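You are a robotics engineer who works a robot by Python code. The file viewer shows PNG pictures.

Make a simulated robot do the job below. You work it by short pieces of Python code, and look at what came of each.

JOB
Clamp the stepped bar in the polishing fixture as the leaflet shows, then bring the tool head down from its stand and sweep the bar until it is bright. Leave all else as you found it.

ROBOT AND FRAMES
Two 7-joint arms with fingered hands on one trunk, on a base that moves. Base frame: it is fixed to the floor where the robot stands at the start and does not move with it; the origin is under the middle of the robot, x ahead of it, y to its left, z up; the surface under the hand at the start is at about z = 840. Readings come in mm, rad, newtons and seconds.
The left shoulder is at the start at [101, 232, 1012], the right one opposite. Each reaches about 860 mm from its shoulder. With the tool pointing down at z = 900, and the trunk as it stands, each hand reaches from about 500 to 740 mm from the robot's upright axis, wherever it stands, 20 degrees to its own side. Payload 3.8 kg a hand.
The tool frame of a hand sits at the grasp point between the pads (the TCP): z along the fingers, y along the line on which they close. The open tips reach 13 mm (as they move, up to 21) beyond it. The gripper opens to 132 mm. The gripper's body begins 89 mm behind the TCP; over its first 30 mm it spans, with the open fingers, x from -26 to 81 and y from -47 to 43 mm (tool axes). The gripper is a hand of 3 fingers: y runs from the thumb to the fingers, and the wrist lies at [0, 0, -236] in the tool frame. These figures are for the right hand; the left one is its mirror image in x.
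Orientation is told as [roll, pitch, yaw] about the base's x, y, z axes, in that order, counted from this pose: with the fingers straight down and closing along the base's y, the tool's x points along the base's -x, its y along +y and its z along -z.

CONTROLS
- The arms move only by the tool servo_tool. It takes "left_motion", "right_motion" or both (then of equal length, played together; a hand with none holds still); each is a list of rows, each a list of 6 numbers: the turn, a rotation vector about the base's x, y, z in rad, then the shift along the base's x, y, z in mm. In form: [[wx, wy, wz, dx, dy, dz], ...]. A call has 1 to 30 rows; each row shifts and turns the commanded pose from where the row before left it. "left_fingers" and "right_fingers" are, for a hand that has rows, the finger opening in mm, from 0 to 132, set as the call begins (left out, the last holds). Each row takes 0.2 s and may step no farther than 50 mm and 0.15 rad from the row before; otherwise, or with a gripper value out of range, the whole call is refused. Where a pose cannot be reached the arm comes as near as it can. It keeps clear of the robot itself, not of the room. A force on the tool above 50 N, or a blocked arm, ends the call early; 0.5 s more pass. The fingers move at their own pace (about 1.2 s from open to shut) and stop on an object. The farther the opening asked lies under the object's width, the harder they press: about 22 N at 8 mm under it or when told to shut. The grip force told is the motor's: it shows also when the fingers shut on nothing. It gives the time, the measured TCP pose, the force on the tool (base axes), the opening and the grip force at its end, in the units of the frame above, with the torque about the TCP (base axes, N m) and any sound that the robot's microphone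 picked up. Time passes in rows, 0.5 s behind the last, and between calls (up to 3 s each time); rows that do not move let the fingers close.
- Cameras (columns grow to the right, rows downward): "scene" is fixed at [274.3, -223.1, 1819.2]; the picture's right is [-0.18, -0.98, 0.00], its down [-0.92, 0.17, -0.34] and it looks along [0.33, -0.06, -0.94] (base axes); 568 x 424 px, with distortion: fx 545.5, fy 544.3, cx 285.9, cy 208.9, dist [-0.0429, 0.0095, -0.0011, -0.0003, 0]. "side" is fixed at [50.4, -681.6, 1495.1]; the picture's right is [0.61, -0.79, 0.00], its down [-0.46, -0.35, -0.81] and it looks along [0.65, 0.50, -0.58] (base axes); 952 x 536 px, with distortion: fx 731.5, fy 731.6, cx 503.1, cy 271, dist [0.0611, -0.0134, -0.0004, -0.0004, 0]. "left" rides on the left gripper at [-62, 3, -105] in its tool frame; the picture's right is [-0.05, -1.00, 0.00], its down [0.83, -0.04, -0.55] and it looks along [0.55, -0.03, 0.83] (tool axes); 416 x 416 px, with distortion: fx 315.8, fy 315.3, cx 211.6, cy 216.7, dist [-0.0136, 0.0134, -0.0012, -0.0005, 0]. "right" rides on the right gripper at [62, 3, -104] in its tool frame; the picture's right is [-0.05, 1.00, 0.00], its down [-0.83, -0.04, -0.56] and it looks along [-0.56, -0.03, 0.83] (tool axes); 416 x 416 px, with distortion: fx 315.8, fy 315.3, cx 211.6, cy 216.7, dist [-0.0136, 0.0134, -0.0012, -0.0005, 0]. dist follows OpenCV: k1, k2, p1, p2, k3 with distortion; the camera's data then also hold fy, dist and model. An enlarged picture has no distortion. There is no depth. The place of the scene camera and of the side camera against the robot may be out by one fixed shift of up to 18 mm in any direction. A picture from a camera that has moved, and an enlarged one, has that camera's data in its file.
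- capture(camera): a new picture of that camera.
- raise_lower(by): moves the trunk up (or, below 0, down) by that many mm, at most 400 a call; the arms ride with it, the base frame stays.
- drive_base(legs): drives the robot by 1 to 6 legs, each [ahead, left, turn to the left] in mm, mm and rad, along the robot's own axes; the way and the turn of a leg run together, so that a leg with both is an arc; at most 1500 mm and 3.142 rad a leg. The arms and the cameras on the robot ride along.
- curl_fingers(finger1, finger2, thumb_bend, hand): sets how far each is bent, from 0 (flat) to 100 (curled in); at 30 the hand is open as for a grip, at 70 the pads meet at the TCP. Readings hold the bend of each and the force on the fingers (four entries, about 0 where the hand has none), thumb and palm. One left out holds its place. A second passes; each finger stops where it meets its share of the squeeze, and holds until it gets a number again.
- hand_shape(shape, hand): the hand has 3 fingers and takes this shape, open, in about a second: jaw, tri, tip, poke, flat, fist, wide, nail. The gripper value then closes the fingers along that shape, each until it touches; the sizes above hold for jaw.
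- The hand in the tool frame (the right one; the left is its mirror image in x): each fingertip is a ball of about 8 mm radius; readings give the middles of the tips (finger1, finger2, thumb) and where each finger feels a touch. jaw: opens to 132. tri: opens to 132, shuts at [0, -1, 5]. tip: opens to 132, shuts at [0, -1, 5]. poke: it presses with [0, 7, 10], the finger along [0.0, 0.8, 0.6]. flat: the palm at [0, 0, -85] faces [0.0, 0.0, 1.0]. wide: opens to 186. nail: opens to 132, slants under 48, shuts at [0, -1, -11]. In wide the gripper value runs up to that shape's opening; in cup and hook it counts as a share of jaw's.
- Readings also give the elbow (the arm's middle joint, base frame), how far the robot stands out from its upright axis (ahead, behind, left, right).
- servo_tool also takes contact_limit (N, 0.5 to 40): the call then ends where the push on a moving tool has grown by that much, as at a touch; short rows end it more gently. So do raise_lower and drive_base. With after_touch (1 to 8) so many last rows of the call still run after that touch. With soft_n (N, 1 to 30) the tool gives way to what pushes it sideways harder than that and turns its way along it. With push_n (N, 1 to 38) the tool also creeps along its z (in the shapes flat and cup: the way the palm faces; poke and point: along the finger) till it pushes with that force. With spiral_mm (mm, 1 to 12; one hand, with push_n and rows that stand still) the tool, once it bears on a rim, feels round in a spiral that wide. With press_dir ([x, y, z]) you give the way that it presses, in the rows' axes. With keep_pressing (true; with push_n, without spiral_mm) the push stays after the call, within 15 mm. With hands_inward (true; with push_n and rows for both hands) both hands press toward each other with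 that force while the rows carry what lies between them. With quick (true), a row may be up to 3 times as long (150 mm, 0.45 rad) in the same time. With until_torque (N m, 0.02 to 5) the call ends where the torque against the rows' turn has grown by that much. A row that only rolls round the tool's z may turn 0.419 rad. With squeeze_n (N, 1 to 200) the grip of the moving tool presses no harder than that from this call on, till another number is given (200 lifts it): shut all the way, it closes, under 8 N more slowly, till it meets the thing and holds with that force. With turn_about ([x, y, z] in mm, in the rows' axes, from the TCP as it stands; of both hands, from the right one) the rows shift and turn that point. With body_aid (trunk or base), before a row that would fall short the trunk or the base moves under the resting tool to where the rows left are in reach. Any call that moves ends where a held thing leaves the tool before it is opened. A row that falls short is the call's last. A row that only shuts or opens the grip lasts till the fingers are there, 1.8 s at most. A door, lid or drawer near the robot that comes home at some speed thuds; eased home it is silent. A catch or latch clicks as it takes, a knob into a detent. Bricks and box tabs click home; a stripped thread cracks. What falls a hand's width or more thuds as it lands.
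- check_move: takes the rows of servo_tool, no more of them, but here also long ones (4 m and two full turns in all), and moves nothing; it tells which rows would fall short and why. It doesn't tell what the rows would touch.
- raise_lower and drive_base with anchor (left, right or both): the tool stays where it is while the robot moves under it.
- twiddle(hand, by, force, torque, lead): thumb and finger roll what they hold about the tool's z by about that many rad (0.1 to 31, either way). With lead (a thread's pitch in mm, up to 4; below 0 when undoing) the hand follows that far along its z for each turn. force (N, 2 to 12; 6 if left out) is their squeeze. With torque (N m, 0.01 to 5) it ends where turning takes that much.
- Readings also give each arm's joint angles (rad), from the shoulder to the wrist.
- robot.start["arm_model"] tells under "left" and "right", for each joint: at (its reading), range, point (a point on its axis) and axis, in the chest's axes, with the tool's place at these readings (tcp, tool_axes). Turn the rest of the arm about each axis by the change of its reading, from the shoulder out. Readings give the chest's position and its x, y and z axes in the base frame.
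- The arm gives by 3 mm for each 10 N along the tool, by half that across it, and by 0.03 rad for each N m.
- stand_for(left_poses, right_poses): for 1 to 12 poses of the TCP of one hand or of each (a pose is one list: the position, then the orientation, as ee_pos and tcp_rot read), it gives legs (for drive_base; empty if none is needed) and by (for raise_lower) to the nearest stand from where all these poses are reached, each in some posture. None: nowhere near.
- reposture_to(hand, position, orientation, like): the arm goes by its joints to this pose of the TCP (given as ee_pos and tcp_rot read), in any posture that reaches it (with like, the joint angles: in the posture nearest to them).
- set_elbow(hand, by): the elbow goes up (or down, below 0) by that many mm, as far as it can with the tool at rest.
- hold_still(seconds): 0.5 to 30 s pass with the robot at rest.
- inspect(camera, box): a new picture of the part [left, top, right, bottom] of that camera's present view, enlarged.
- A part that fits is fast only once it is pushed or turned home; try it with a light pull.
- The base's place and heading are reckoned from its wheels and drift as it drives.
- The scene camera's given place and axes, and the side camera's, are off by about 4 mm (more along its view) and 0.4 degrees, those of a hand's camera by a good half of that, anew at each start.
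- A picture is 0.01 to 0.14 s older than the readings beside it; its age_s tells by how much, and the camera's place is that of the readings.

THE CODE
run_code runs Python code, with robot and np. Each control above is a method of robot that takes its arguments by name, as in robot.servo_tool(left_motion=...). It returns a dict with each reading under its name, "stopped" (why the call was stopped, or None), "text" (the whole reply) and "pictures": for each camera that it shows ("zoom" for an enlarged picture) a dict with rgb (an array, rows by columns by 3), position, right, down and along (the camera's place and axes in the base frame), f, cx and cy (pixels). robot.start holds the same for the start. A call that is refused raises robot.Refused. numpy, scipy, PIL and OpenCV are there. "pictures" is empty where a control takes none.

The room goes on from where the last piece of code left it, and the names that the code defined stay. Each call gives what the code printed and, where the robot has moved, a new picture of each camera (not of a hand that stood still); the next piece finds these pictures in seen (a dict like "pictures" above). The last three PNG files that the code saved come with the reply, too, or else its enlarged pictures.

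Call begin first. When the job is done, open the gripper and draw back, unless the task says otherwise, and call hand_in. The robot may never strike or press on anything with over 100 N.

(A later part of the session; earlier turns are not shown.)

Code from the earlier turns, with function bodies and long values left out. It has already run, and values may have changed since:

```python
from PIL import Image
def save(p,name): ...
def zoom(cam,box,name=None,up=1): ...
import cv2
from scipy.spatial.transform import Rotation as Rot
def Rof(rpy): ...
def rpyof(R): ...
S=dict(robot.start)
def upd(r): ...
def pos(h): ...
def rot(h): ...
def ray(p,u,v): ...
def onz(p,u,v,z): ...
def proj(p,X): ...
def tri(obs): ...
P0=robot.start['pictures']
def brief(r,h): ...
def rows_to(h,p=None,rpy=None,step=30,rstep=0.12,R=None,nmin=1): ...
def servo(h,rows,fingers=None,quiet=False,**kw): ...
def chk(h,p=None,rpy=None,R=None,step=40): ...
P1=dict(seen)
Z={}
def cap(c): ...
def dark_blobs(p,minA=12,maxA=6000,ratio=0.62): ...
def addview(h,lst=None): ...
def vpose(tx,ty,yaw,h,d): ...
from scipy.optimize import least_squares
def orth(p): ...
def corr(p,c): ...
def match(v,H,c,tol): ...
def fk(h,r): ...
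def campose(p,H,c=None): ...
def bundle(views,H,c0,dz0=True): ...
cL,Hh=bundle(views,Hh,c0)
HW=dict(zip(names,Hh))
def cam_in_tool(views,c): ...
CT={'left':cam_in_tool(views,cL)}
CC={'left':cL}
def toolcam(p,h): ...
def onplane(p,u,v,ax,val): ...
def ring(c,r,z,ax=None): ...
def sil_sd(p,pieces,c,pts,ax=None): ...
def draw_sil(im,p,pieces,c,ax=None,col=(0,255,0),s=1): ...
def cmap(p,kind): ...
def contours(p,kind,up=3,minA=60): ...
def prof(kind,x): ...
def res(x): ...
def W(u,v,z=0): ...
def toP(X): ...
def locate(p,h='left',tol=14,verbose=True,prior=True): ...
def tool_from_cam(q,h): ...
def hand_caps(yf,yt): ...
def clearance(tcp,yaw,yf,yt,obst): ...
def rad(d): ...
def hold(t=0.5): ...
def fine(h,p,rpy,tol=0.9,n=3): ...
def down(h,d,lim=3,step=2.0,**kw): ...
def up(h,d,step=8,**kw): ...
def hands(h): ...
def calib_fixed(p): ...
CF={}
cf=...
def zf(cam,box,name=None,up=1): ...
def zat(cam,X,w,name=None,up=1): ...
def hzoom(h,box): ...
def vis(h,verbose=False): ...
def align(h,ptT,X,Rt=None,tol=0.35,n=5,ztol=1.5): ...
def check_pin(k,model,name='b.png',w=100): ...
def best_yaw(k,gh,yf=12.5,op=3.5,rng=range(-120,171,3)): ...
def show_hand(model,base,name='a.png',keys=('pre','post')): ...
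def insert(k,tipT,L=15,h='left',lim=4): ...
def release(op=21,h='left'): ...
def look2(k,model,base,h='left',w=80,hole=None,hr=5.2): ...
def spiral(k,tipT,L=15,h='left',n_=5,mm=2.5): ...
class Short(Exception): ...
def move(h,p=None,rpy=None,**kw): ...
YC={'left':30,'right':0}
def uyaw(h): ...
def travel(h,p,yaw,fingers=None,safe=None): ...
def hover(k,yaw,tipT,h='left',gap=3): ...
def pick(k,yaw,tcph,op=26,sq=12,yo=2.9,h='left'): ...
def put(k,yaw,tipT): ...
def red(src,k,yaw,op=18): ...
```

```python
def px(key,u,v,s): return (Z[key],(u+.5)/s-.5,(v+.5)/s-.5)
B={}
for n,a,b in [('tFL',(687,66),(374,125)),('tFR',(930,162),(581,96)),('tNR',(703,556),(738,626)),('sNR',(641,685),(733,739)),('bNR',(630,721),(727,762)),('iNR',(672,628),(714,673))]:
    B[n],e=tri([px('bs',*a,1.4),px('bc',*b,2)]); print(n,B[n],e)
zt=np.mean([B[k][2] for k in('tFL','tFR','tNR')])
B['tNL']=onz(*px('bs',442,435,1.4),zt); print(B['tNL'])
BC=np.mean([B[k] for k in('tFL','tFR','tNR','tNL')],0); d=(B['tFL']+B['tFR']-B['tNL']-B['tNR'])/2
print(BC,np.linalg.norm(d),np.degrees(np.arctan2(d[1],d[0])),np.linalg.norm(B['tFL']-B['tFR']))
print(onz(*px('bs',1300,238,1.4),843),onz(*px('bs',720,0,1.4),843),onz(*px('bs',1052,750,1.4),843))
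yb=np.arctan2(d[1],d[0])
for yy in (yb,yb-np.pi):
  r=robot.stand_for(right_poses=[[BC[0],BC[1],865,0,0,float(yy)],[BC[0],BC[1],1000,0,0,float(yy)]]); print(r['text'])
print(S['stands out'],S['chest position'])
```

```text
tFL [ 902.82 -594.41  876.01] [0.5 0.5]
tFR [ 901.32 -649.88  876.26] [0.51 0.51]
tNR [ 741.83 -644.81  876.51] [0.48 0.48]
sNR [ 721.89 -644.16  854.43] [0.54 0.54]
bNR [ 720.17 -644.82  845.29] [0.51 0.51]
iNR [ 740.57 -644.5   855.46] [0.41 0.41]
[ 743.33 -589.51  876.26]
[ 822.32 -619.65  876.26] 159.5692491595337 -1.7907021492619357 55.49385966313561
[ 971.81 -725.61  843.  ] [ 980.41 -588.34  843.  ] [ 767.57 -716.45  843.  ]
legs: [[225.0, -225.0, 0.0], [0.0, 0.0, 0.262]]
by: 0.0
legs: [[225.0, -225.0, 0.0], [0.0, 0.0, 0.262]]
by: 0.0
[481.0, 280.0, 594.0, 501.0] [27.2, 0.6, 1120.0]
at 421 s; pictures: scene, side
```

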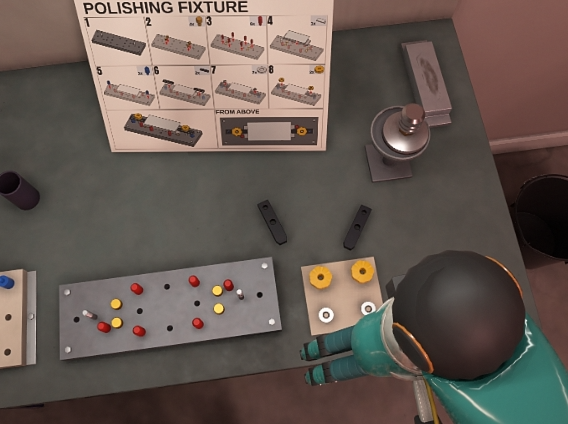

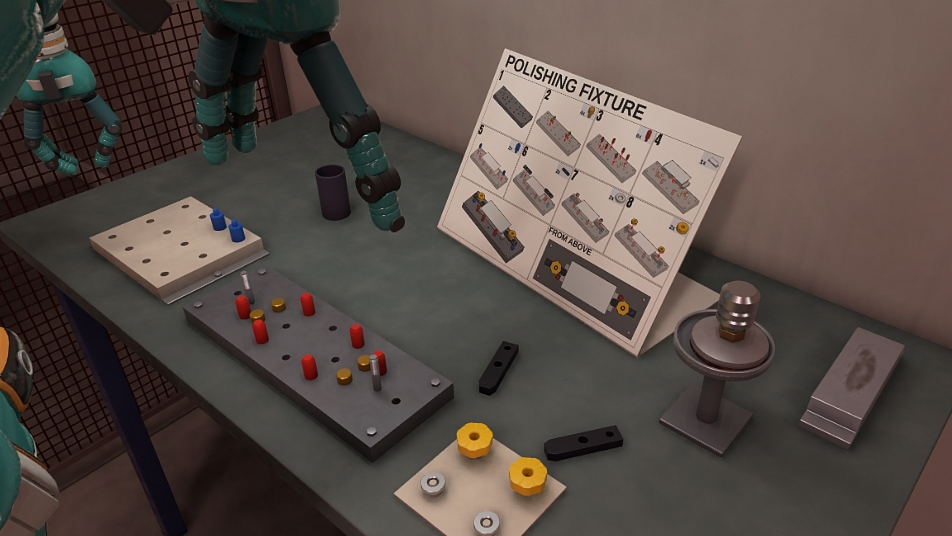

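```python
c=chk('left',[230,470,1020],[rad(-20),0,rad(90)])
R=Rot.from_euler('x',rad(-20)).as_matrix()@Rof([0,0,rad(90)])
c=chk('left',[230,470,1020],R=R)
```

```text
left hand would fall short: row 5, 6 (row 5: joint 2 at its end (1 is at the shoulder); short by 11.0 mm and 0.035 rad; another posture of the arm reaches the last pose; with body_aid the robot looks for a place from which the rows are in reach)
left fingertips at the last pose, as now bent (base frame): [[213.0, 482.0, 1010.0], [213.0, 458.0, 1010.0], [249.0, 470.0, 1024.0]]
every row is in reach
left fingertips at the last pose, as now bent (base frame): [[211.0, 480.0, 1012.0], [211.0, 457.0, 1021.0], [249.0, 469.0, 1017.0]]
at 421 s; pictures: scene, side
```

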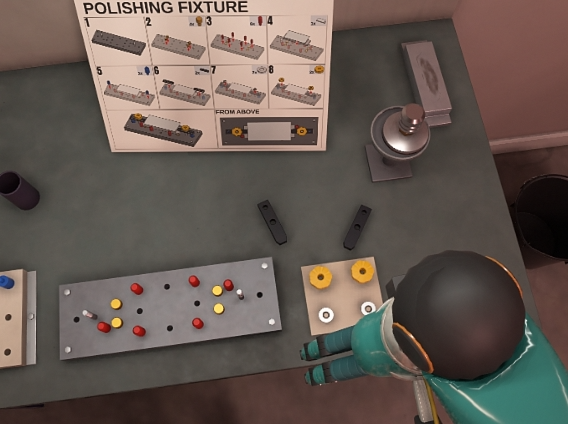

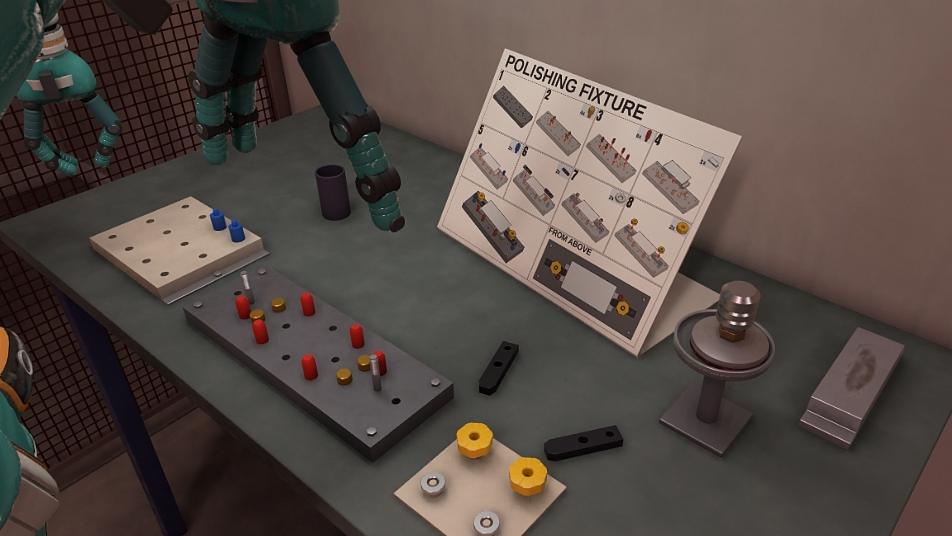

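```python
sdc=cf(P0['side'],CF['side']); scc=cf(P0['scene'],CF['scene'])
print('table corner',onz(sdc,0,222,843),onz(sdc,300,115,843),'fence foot',onz(sdc,40,487,0),onz(sdc,190,405,0),'leg',onz(sdc,170,530,0))
print('edge',onz(scc,0,407,843),onz(scc,290,368,843),onz(scc,540,330,843))
print('right leg foot',onz(P0['right'],125,52,0),onz(P1['right'],130,48,0))
move('left',[260,390,1030],R=R); print(S['left_elbow'],S['stands out'])
Z['body']=corr(cap('left'),cL); Image.fromarray(cv2.resize((255*(Z['body']['rgb']/255.)**.7).astype(np.uint8),None,fx=2,fy=2,interpolation=cv2.INTER_CUBIC)).save('a.png')
```

```text
table corner [367.78 605.08 843.  ] [946.01 562.43 843.  ] fence foot [286.68 931.02   0.  ] [658.77 884.93   0.  ] leg [404.   571.76   0.  ]
edge [344.41 260.99 843.  ] [ 318.17 -237.71  843.  ] [ 296.44 -687.48  843.  ]
right leg foot [ 352.42 -633.99    0.  ] [ 349.19 -642.23   -0.  ]
[-26.1, 537.0, 1187.1] [345.0, 280.0, 606.0, 500.0]
at 424 s; pictures: scene, left, side, a.png
```

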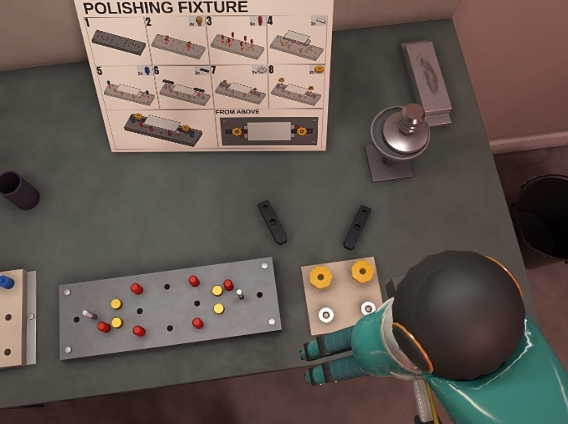

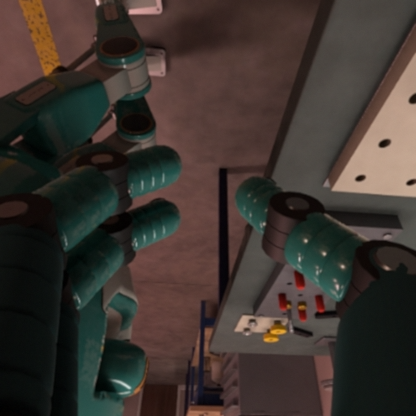

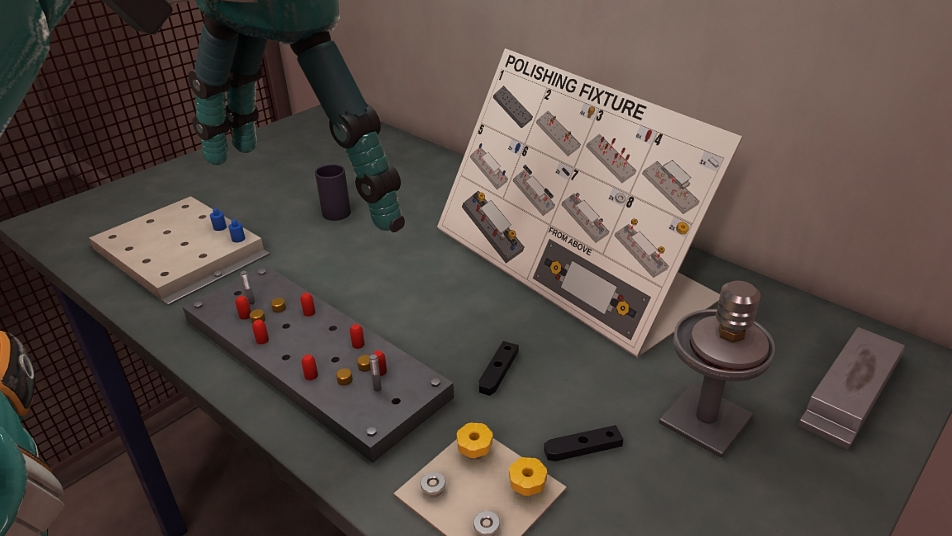

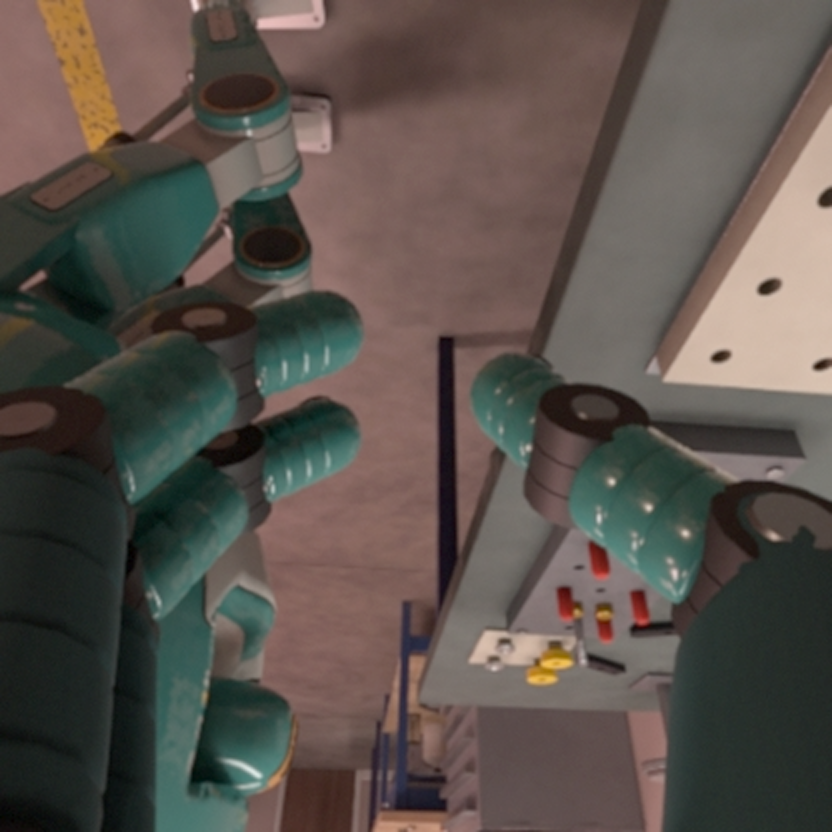

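```python
q=Z['body']
print('knee',onplane(q,149,80,1,90),'knee2',onplane(q,155,135,1,-90),'foot',onz(q,165,62,20),'belly',onplane(q,137,302,1,0),'chest',onplane(q,148,368,1,0),'hip',onplane(q,120,200,1,0))
move('left',[380,300,1060],[0,0,rad(45)])
c=chk('right',[400,-200,1050],[0,0,0])
```

```text
knee [130.02  90.   453.36] knee2 [121.91 -90.   421.92] foot [ 109.02 -100.59   20.  ] belly [161.19   0.   926.96] chest [ 190.51    0.   1021.85] hip [ 98.28   0.   724.08]
every row is in reach
right fingertips at the last pose, as now bent (base frame): [[388.0, -127.0, 1045.0], [412.0, -127.0, 1045.0], [400.0, -276.0, 1046.0]]
at 427 s; pictures: scene, left, side
```

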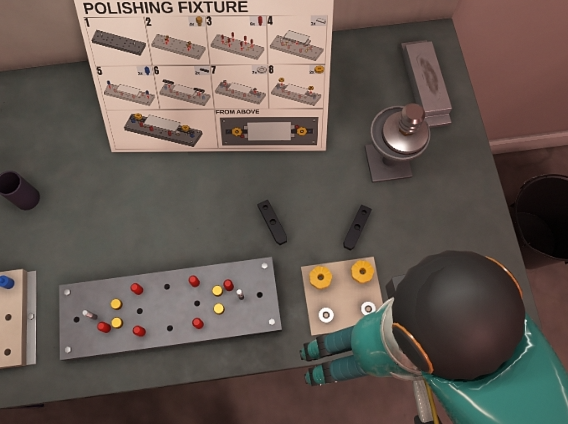

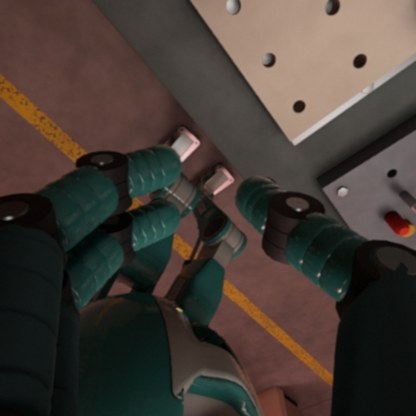

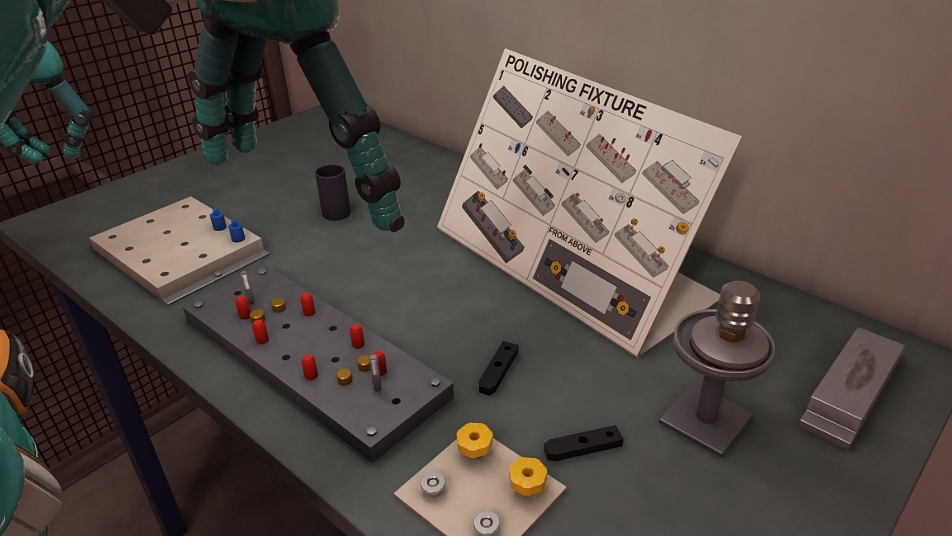

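```python
YC['right']=-30
viewsR=[]
def vposeR(tx,ty,yaw,h,d):
    y=rad(yaw); return [tx-d*np.cos(y),ty-d*np.sin(y),865+h],[0,0,y]
move('right',[400,-200,1050],[0,0,0])
for tx,ty,yaw,h,d in [(465,-110,0,130,50),(465,-60,45,130,60),(465,-60,87,130,60),(465,-120,100,110,40),(465,-100,130,130,60),(465,-120,30,110,40),(465,-110,-40,120,50),(465,-130,-90,120,50),(465,-130,-130,120,50)]:
    p_,r_=vposeR(tx,ty,yaw,h,d)
    y0=uyaw('right')
    if abs(y0-r_[2])>2.2: move('right',None,[0,0,(y0+r_[2])/2])
    c=robot.check_move(right_motion=rows_to('right',p_,r_))
    if 'every row' not in c['text']: print('skip',yaw,c['text']); continue
    move('right',p_,r_); hold()
    v=addview('right',viewsR); print(yaw,len(dark_blobs(v['p'])),S['right_joint angles'])
im=np.concatenate([np.concatenate([v['p']['rgb'] for v in viewsR[i:i+4]],1) for i in (0,4) if len(viewsR)>=i+4],0); Image.fromarray(im).save('a.png')
```

```text
skip 0 right hand would fall short: row 3, 4 (row 3: joint 2 at its end (1 is at the shoulder); short by 20.0 mm and 0.0 rad; another posture of the arm reaches the last pose; with body_aid the robot looks for a place from which the rows are in reach)
right fingertips at the last pose, as now bent (base frame): [[403.0, -37.0, 990.0], [427.0, -37.0, 990.0], [415.0, -186.0, 991.0]]
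skip 45 right hand would fall short: row 4, 5, 6, 7 (row 4: joint 2 at its end (1 is at the shoulder); short by 8.0 mm and 0.052 rad; another posture of the arm reaches the last pose; with body_aid the robot looks for a place from which the rows are in reach)
right fingertips at the last pose, as now bent (base frame): [[363.0, -59.0, 990.0], [380.0, -42.0, 990.0], [476.0, -156.0, 991.0]]
skip 87 right hand would fall short: row 7, 8, 9, 10, 11, 12, 13 (row 7: joint 2 at its end (1 is at the shoulder); short by 6.0 mm and 0.07 rad; another posture of the arm reaches the last pose; with body_aid the robot looks for a place from which the rows are in reach)
right fingertips at the last pose, as now bent (base frame): [[388.0, -128.0, 990.0], [389.0, -104.0, 990.0], [537.0, -124.0, 991.0]]
skip 100 right hand would fall short: row 11, 12, 13, 14, 15 (row 11: joint 2 at its end (1 is at the shoulder); short by 7.0 mm and 0.105 rad; another posture of the arm reaches the last pose; with body_aid the robot looks for a place from which the rows are in reach)
right fingertips at the last pose, as now bent (base frame): [[401.0, -185.0, 970.0], [397.0, -161.0, 970.0], [546.0, -147.0, 971.0]]
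skip 130 right hand would fall short: row 6, 7, 8, 9, 10 (row 6: joint 2 at its end (1 is at the shoulder); short by 14.0 mm and 0.122 rad; another posture of the arm reaches the last pose; with body_aid the robot looks for a place from which the rows are in reach)
right fingertips at the last pose, as now bent (base frame): [[455.0, -203.0, 990.0], [440.0, -185.0, 990.0], [561.0, -98.0, 991.0]]
skip 30 right hand would fall short: row 5, 6 (row 5: joint 2 at its end (1 is at the shoulder); short by 10.0 mm and 0.052 rad; another posture of the arm reaches the last pose; with body_aid the robot looks for a place from which the rows are in reach)
right fingertips at the last pose, as now bent (base frame): [[383.0, -83.0, 970.0], [404.0, -71.0, 970.0], [468.0, -205.0, 971.0]]
skip -40 right hand would fall short: row 7, 8, 9, 10, 11, 12, 13, 14, 15, 16 (row 7: joint 2 at its end (1 is at the shoulder); short by 4.0 mm and 0.035 rad; another posture of the arm reaches the last pose; with body_aid the robot looks for a place from which the rows are in reach)
right fingertips at the last pose, as now bent (base frame): [[466.0, -14.0, 981.0], [484.0, -30.0, 981.0], [379.0, -137.0, 982.0]]
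skip -90 right hand would fall short: row 3, 4, 5, 6, 7, 8, 9, 10, 11, 12 (row 3: joint 2, 7 at its end (1 is at the shoulder); short by 9.0 mm and 0.07 rad; another posture of the arm reaches the last pose; with body_aid the robot looks for a place from which the rows are in reach)
right fingertips at the last pose, as now bent (base frame): [[538.0, -68.0, 981.0], [538.0, -92.0, 981.0], [389.0, -79.0, 982.0]]
skip -130 right hand would fall short: row 3, 4, 5, 6, 7, 8, 9, 10, 11, 12, 13, 14, 15, 16, 17, 18 (row 3: joint 2, 7 at its end (1 is at the shoulder); short by 3.0 mm and 0.035 rad; another posture of the arm reaches the last pose; with body_aid the robot looks for a place from which the rows are in reach)
right fingertips at the last pose, as now bent (base frame): [[560.0, -129.0, 982.0], [544.0, -148.0, 982.0], [438.0, -42.0, 983.0]]
Traceback (most recent call last):
  File "code47", line 15, in <module>
    im=np.concatenate([np.concatenate([v['p']['rgb'] for v in viewsR[i:i+4]],1) for i in (0,4) if len(viewsR)>=i+4],0); Image.fromarray(im).save('a.png')
ValueError: need at least one array to concatenate
at 437 s; pictures: scene, right, side
```

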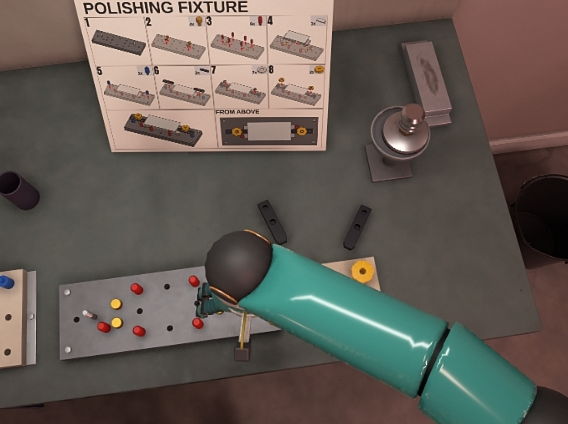

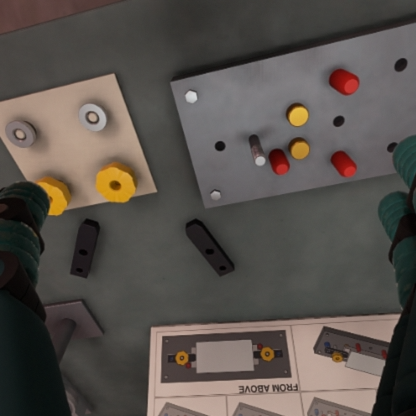

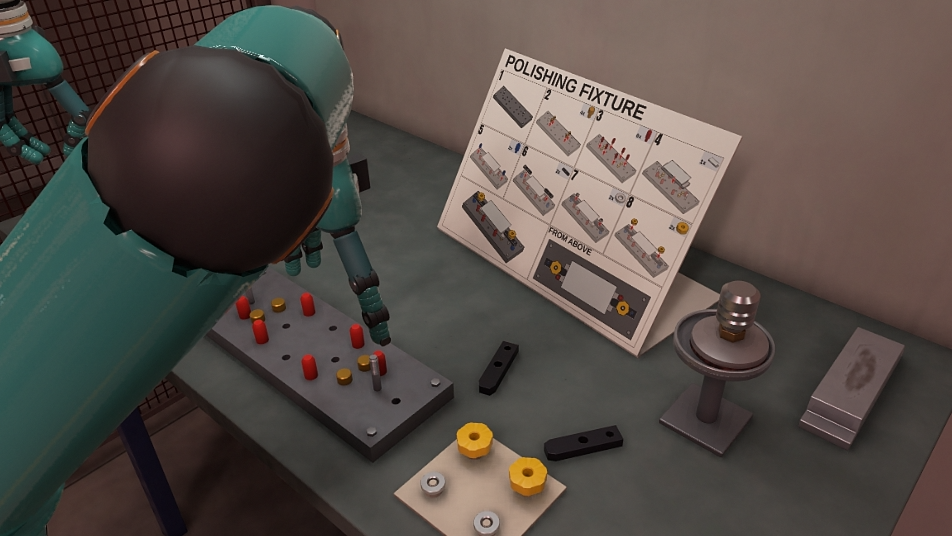

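```python
def fkq(h,q,r=None):
    r=S if r is None else r
    m=robot.start['arm_model'][h]; dq=np.array(q)-np.array(m['at']); T=np.eye(4); pts=[]
    C=np.array(r['chest axes']).T; cp=np.array(r['chest position'])
    for a,pt,d in zip(m['axis'],m['point'],dq):
        pts.append(cp+C@(T[:3,:3]@np.array(pt)+T[:3,3]))
        a=np.array(a);a/=np.linalg.norm(a);Rj=Rot.from_rotvec(a*d).as_matrix();Tj=np.eye(4);Tj[:3,:3]=Rj;Tj[:3,3]=np.array(pt)-Rj@np.array(pt);T=T@Tj
    return cp+C@(T[:3,:3]@np.array(m['tcp'])+T[:3,3]), C@T[:3,:3]@np.array(m['tool_axes']).T, np.array(pts)
print(S['left_joint angles'],S['right_joint angles'],S['right_elbow'])
ql=np.array(S['left_joint angles']); p_,R_,pts=fkq('left',ql); print(p_,rpyof(R_)*57.3,pts[3])
for sg in ([1,1,-1,1,-1,1,-1],[1,1,1,1,1,1,1]):
    p_,R_,pts=fkq('right',ql*sg); print(sg,p_,rpyof(R_)*57.3,pts[3])
```

```text
[2.253, 1.714, -1.445, 2.128, -1.103, 1.695, 0.133] [-0.178, 2.532, 0.84, 1.937, -0.81, 1.312, 2.658] [194.9, -408.1, 1342.2]
[ 379.74  301.58 1060.13] [-0.02 -0.01 44.99] [ 180.44  518.96 1246.23]
[1, 1, -1, 1, -1, 1, -1] [ -62.31 -459.21  949.72] [ 24.2   10.83 -92.66] [ 126.74 -535.17 1232.83]
[1, 1, 1, 1, 1, 1, 1] [ 379.71 -298.2  1060.05] [ -0.03   0.02 135.03] [ 180.34 -515.63 1246.23]
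at 437 s; pictures: none, as the robot has not moved
```

```python
move('right',[390,-280,1130],[0,0,rad(20)])
r=upd(robot.reposture_to(hand='right',position=[400,-280,1100],orientation=[0,0,float(rad(60))],like=[2.3,1.5,-1.45,2.0,-1.1,1.75,1.4])); brief(r,'right'); print(S['right_joint angles'],S['right_elbow'])
YC['right']=150
```

```text
[right] t=443.7 pos=[ 400.9 -280.4 1099. ] rot=[-0.1 -0.3 60.1] F=[-0.2, 0.1, 0.6] T=[-0.02, 0.02, -0.01] gap=131.7 gf=0.0
[2.258, 1.597, -1.342, 1.993, -1.065, 1.791, 1.475] [212.1, -498.3, 1253.5]
at 444 s; pictures: scene, right, side
```

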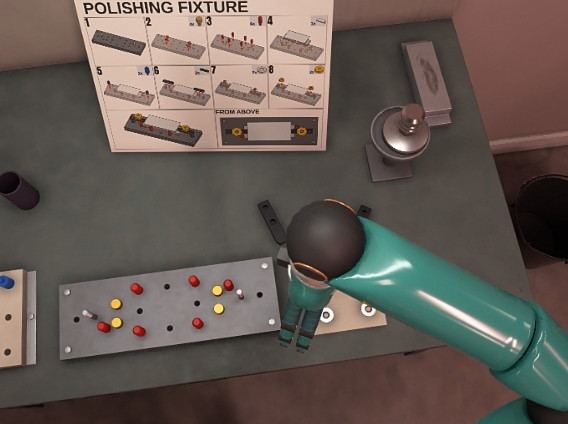

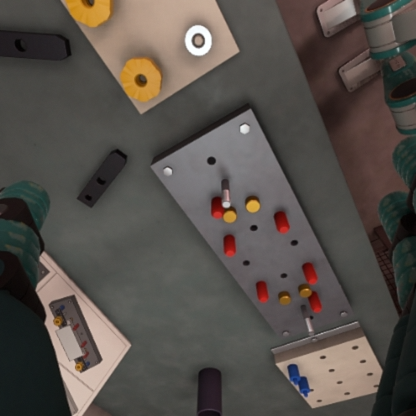

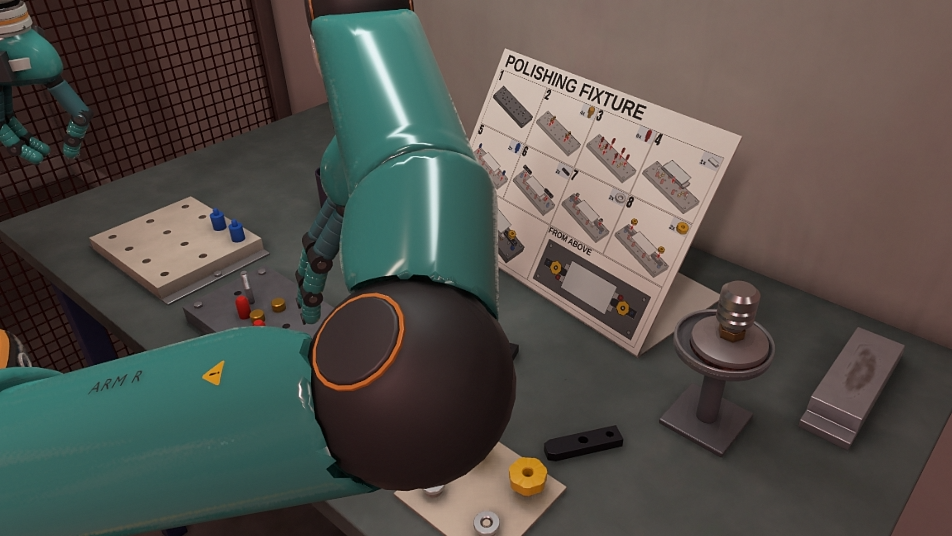

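```python
viewsR=[]
for tx,ty,yaw,h,d in [(465,-120,87,130,50),(465,-60,87,120,50),(465,-60,45,130,60),(465,-90,5,130,50),(465,-100,130,130,60),(465,-60,180,130,60),(465,-110,220,120,50),(465,-100,267,120,50),(465,-50,267,140,50)]:
    p_,r_=vposeR(tx,ty,yaw,h,d)
    y0=uyaw('right')
    if abs(y0-r_[2])>2.2: move('right',None,[0,0,(y0+r_[2])/2])
    c=robot.check_move(right_motion=rows_to('right',p_,r_))
    if 'every row' not in c['text']: print('skip',yaw,c['text'][:150]); continue
    move('right',p_,r_); hold()
    v=addview('right',viewsR); print(yaw,len(dark_blobs(v['p'])),S['right_joint angles'])
free=['BL','BR','S1','S2','S3','S4']
Hall=Hh.copy(); Hh=np.array([HW[k] for k in free])
def calib(views,c0):
    M_=[match(v,Hh,c0,14) for v in views]; n=len(views); print([len(m) for m in M_])
    def res(x):
        c=x[:6];e=x[6:].reshape(n,6);o=[]
        for v,m,ei in zip(views,M_,e):
            pr=proj(corr(corr(v['p'],c),ei),Hh); o+=[(pr[i]-uv)/0.12 for i,uv in m]
        return np.r_[np.ravel(o),c[:3]/0.005,c[3:]/3.0,(e[:,:3]/0.0015).ravel(),(e[:,3:]/0.8).ravel()]
    s=least_squares(res,np.r_[c0,np.zeros(6*n)],x_scale='jac',loss='soft_l1',f_scale=2); x=s.x
    print('rms',np.sqrt(np.mean(s.fun[:-6*n-6]**2))*0.12,'c',x[:3]*57.3,x[3:6]); e=x[6:].reshape(n,6)
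    for v,ei in zip(views,e): print(np.round(v['rot'][2]*57.3),orth(v['p'])@ei[:3]*57.3,orth(v['p'])@ei[3:])
    return x[:6]
CC['right']=calib(viewsR,np.zeros(6)); CT['right']=cam_in_tool(viewsR,CC['right']); print(CT['right'])
```

```text
87 8 [2.112, 1.223, -1.417, 1.915, -1.255, 1.56, 1.203]
87 8 [2.124, 1.063, -1.429, 1.866, -1.267, 1.518, 1.307]
45 7 [2.217, 1.082, -1.492, 1.99, -1.21, 1.463, 2.138]
5 6 [2.272, 1.072, -1.548, 2.014, -1.183, 1.419, 2.861]
130 7 [2.042, 1.084, -1.353, 1.724, -1.316, 1.6, 0.393]
180 4 [2.084, 0.819, -1.332, 1.501, -1.339, 1.639, -0.414]
220 6 [2.018, 0.887, -1.267, 1.637, -1.37, 1.651, -1.065]
267 7 [1.998, 0.845, -1.223, 1.745, -1.382, 1.66, -1.731]
267 6 [2.066, 0.705, -1.215, 1.62, -1.365, 1.691, -1.698]
[5, 4, 6, 5, 6, 4, 4, 4, 4]
rms 0.0515804998929632 c [ 0.14 -0.29 -0.  ] [0.02 1.44 0.64]
87.0 [ 0.02 -0.03  0.06] [ 1.32 -0.29  0.69]
87.0 [ 0.04  0.01 -0.01] [-0.04  0.61  0.15]
45.0 [-0.11  0.02 -0.08] [-0.52  0.27 -0.01]
5.0 [ 0.01 -0.01  0.03] [-0.22  1.21  1.08]
130.0 [-0.04  0.02  0.03] [ 0.02 -0.35  0.4 ]
180.0 [ 0.02 -0.    0.01] [ 0.05  0.35 -0.57]
-140.0 [-0.02  0.05 -0.  ] [-1.03 -0.35 -0.48]
-93.0 [ 0.01  0.01 -0.07] [-0.8   0.12 -0.74]
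-93.0 [ 0.01 -0.05  0.02] [ 0.78  0.59 -0.48]
(array([  60.47,    2.95, -104.39]), array([[-0.05, -0.83, -0.55],
       [ 1.  , -0.04, -0.03],
       [ 0.  , -0.55,  0.83]]))
at 472 s; pictures: scene, right, side
```

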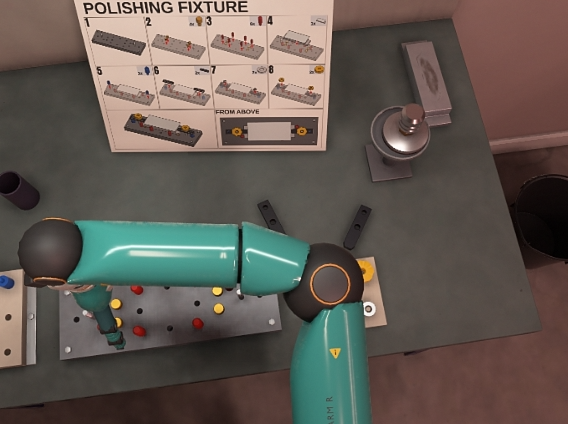

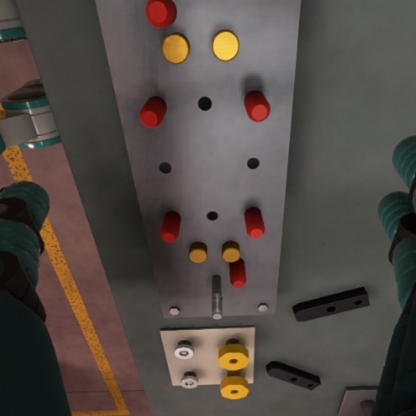

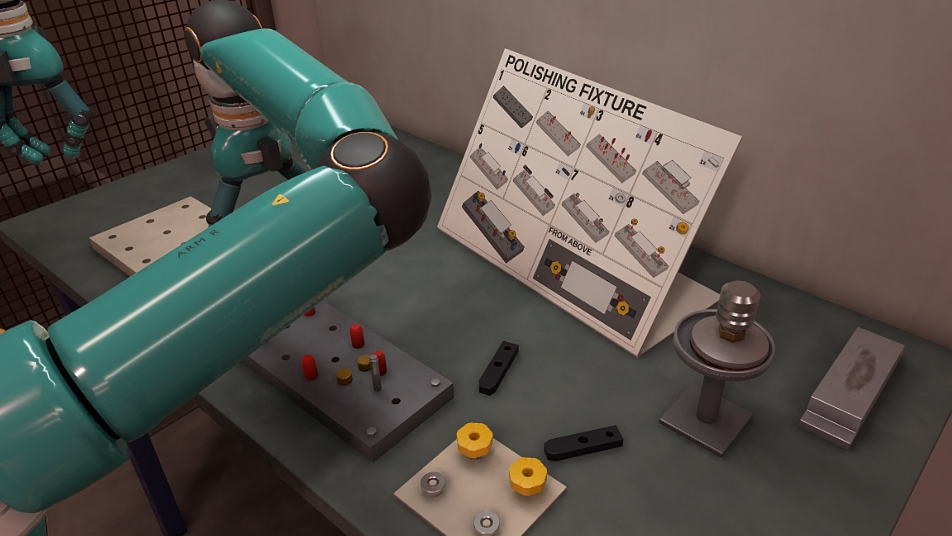

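```python
travel('right',[420,-290,0],rad(178),safe=1060)
move('right',[420,-300,1150],[0,0,rad(160)])
print(S['right_joint angles'],S['right_elbow'],S['stands out'])
r=upd(robot.drive_base(legs=[[0,-425,0],[0,0,0.35]],contact_limit=10)); print(r['stopped'],r['robot x, y, heading'],r['right_ee_pos'],r['left_ee_pos'])
```

```text
[2.21, 1.529, -1.178, 1.785, -1.084, 1.979, -0.344] [228.7, -487.3, 1254.7] [505.0, 280.0, 591.0, 557.0]
None [2.7, -440.6, 0.333] [495.6, -588.7, 1149.0] [264.2, -33.1, 1060.1]
at 490 s; pictures: scene, right, left, side
```

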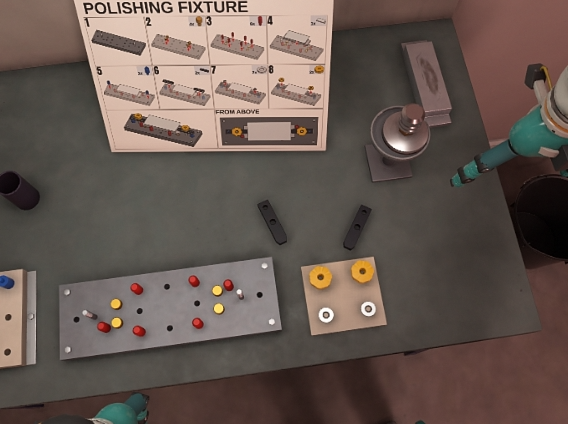

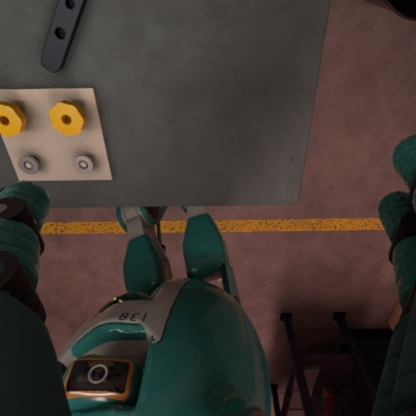

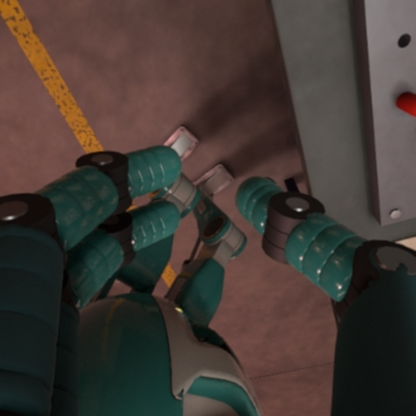

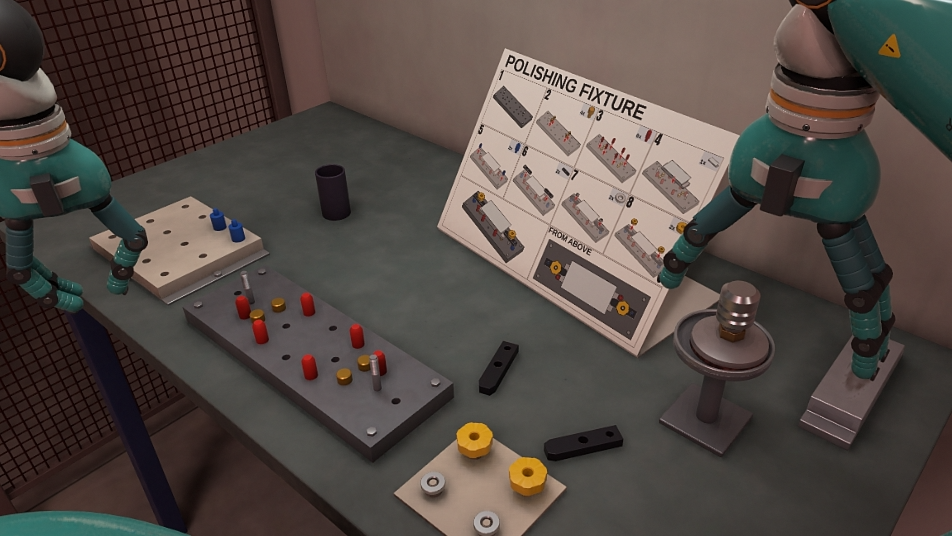

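```python
def drive_to(x,y,th,**kw):
    x0,y0,t0=S['robot x, y, heading']; dx,dy=x-x0,y-y0
    legs=[[float(dx*np.cos(t0)+dy*np.sin(t0)),float(-dx*np.sin(t0)+dy*np.cos(t0)),0]]
    if abs(th-t0)>0.03: legs.append([0,0,float(th-t0)])
    r=upd(robot.drive_base(legs=legs,**kw)); print(r['stopped'],r['robot x, y, heading'],r['right_ee_pos'],r['left_ee_pos'],r['chest position']); return r
drive_to(100,-430,0.333,contact_limit=10)
c=chk('right',[822,-620,900],[0,0,rad(178.2)])
```

```text
None [97.1, -431.0, 0.327] [592.6, -580.5, 1149.3] [362.5, -24.8, 1059.0] [123.3, -420.7, 1117.5]
every row is in reach
right fingertips at the last pose, as now bent (base frame): [[832.0, -693.0, 896.0], [808.0, -692.0, 895.0], [825.0, -544.0, 897.0]]
at 493 s; pictures: scene, right, left, side
```

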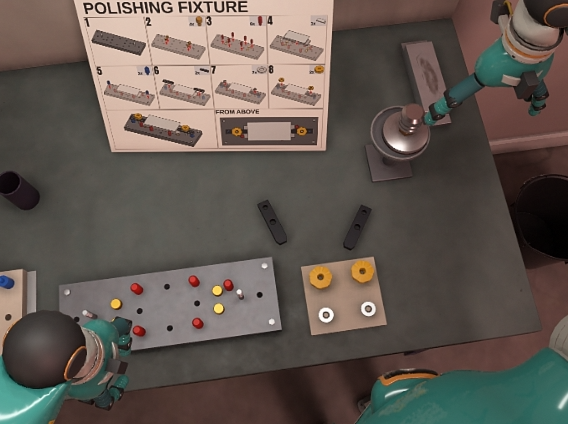

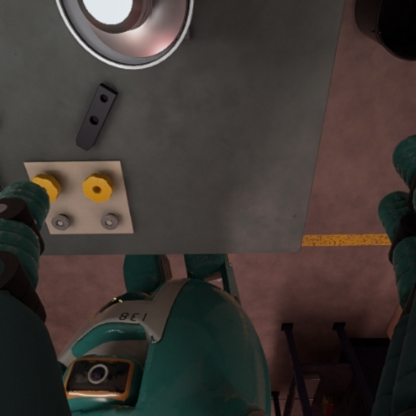

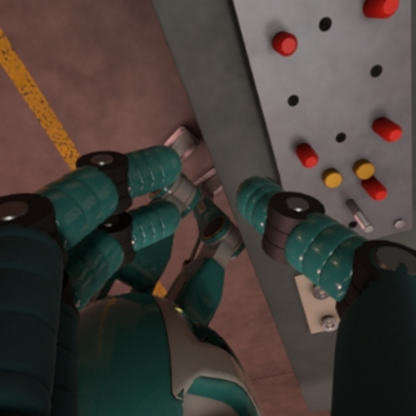

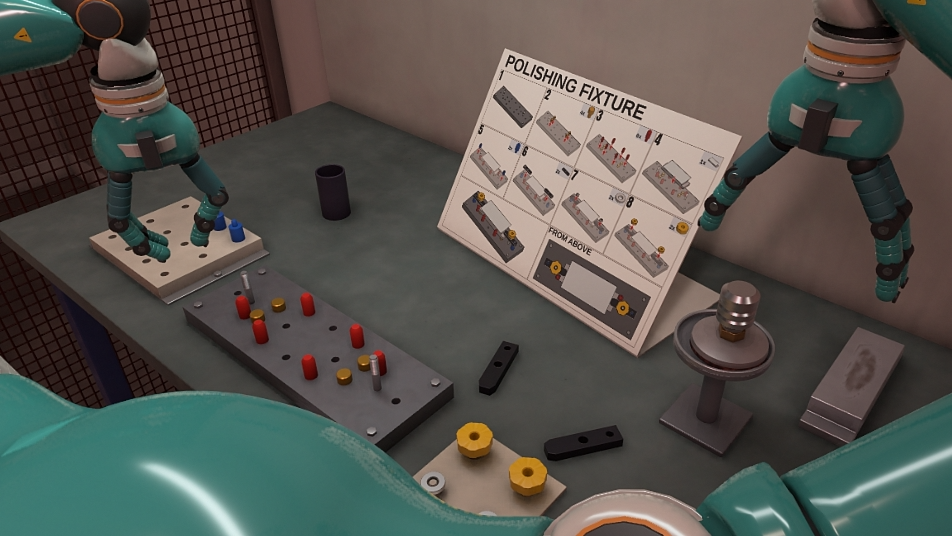

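```python
yb=rad(178.2)
move('right',[700,-660,1100],[0,0,yb],fingers=90)
move('right',[825,-625,1000],[0,0,yb]); hold()
print(S['right_joint angles'],S['right_elbow'],pos('right'))
Z['br']=corr(cap('right'),CC['right'])
def bar_pts(c,yaw,L=200,Lt=160,w=56,hs=11,ht=32):
    a=np.array([np.cos(yaw),np.sin(yaw),0]);b=np.array([-a[1],a[0],0]);z=np.array([0,0,1.])
    prof=[(-L/2,0),(-L/2,hs),(-Lt/2,hs),(-Lt/2,ht),(Lt/2,ht),(Lt/2,hs),(L/2,hs),(L/2,0)]
    return np.array([[c+a*s+z*t+b*sg*w/2 for s,t in prof] for sg in(-1,1)])
def draw_bar(im,p,P,s=1,col=(0,255,0)):
    uv=((proj(p,P.reshape(-1,3))+.5)*s-.5).reshape(2,8,2); f=lambda a:np.int32(a*16)
    for i in(0,1): cv2.polylines(im,[f(uv[i])],True,col,1,cv2.LINE_AA,4)
    for j in (1,3,4,6): cv2.polylines(im,[f(uv[:,j])],False,col,1,cv2.LINE_AA,4)
im=cv2.resize(Z['br']['rgb'],None,fx=2.5,fy=2.5,interpolation=cv2.INTER_CUBIC)
draw_bar(im,Z['br'],bar_pts(BC-[0,0,32],rad(-1.8)),2.5); Image.fromarray(im).save('a.png')
```

```text
[1.906, 1.148, -1.304, 0.838, -1.471, 1.717, -1.087] [546.3, -725.2, 1188.1] [ 823.3 -623.9  999.1]
at 498 s; pictures: scene, right, side, a.png
```

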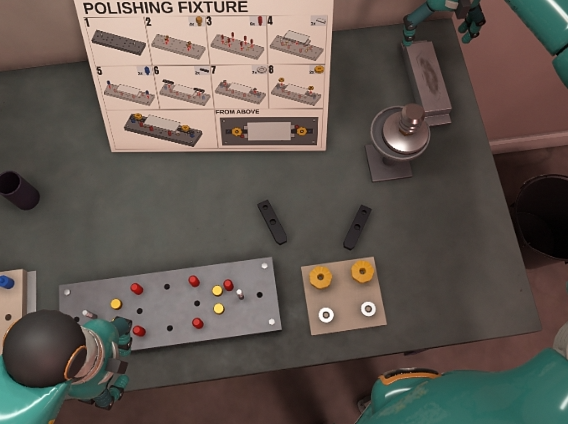

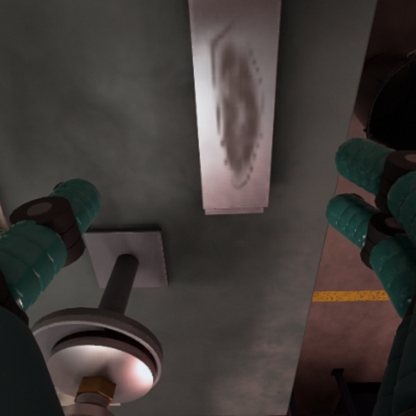

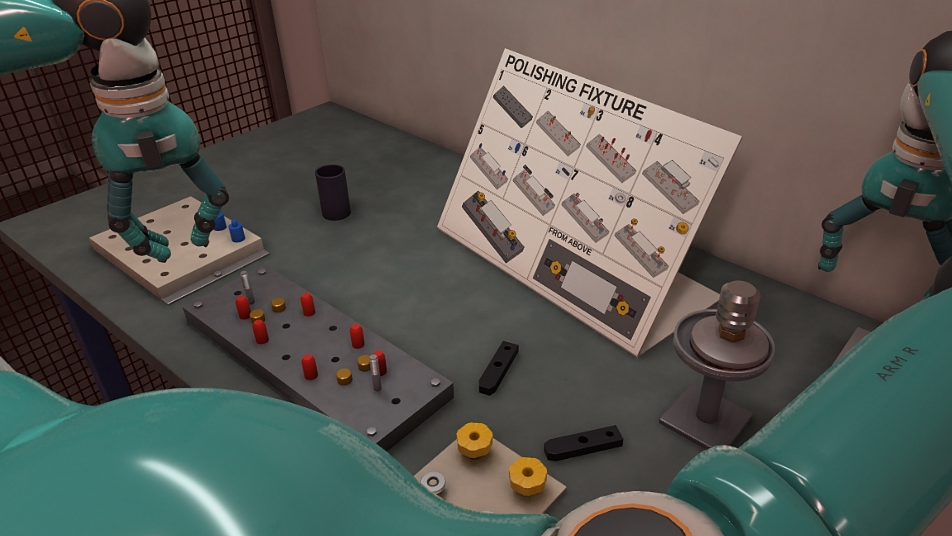

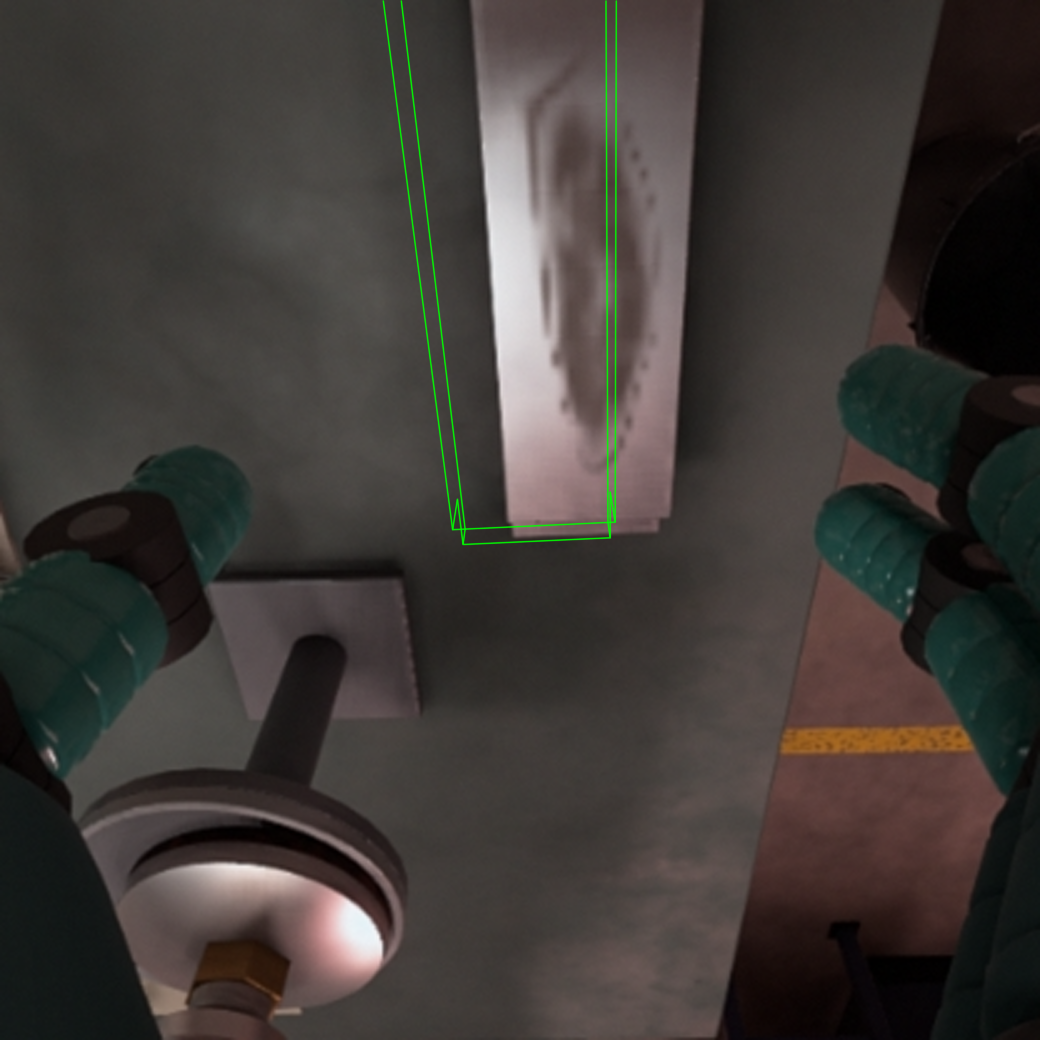

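```python
zt=876.3
A=[onz(*px('br',u,v,2.5),zt) for u,v in[(507,522),(671,516),(471,2),(703,2)]]
print(A,np.linalg.norm(A[0]-A[1]))
def linefit(a,b): d=b-a; return d/np.linalg.norm(d)
d=linefit(A[0],A[2])+linefit(A[1],A[3]); d/=np.linalg.norm(d)
BCo=(A[0]+A[1])/2+80*d; ybar=np.arctan2(d[1],d[0]); print(BCo,np.degrees(ybar))
yb=ybar+np.pi
move('right',[BCo[0],BCo[1],915],[0,0,yb],step=15,fingers=84); hold(); print(pos('right'),rot('right')*57.3)
Z['br']=corr(cap('right'),CC['right'])
im=cv2.resize(Z['br']['rgb'],None,fx=2,fy=2,interpolation=cv2.INTER_CUBIC)
draw_bar(im,Z['br'],bar_pts(BCo-[0,0,32],ybar),2); Image.fromarray(im).save('a.png'); hands('right')
```

```text
[array([ 744.56, -608.33,  876.3 ]), array([ 742.13, -664.33,  876.3 ]), array([ 891.98, -615.  ,  876.3 ]), array([ 887.09, -670.67,  876.3 ])] 56.05900091644699
[ 823.27 -639.89  876.3 ] -2.5481102755021854
[ 824.9 -638.3  915.5] [ -0.23   0.   177.8 ]
{'finger_gap': 83.5, 'shape': 'jaw', 'bend': [44.0, 44.0, 46.0], 'finger forces': [0.0, 0.0, 0.1, 0.0, 0.0, 0.1], 'fingertips': [[12.4, 50.1, 6.3], [-11.6, 49.3, 5.9], [-0.1, -50.0, 3.8]]}
at 501 s; pictures: scene, right, side, a.png
```

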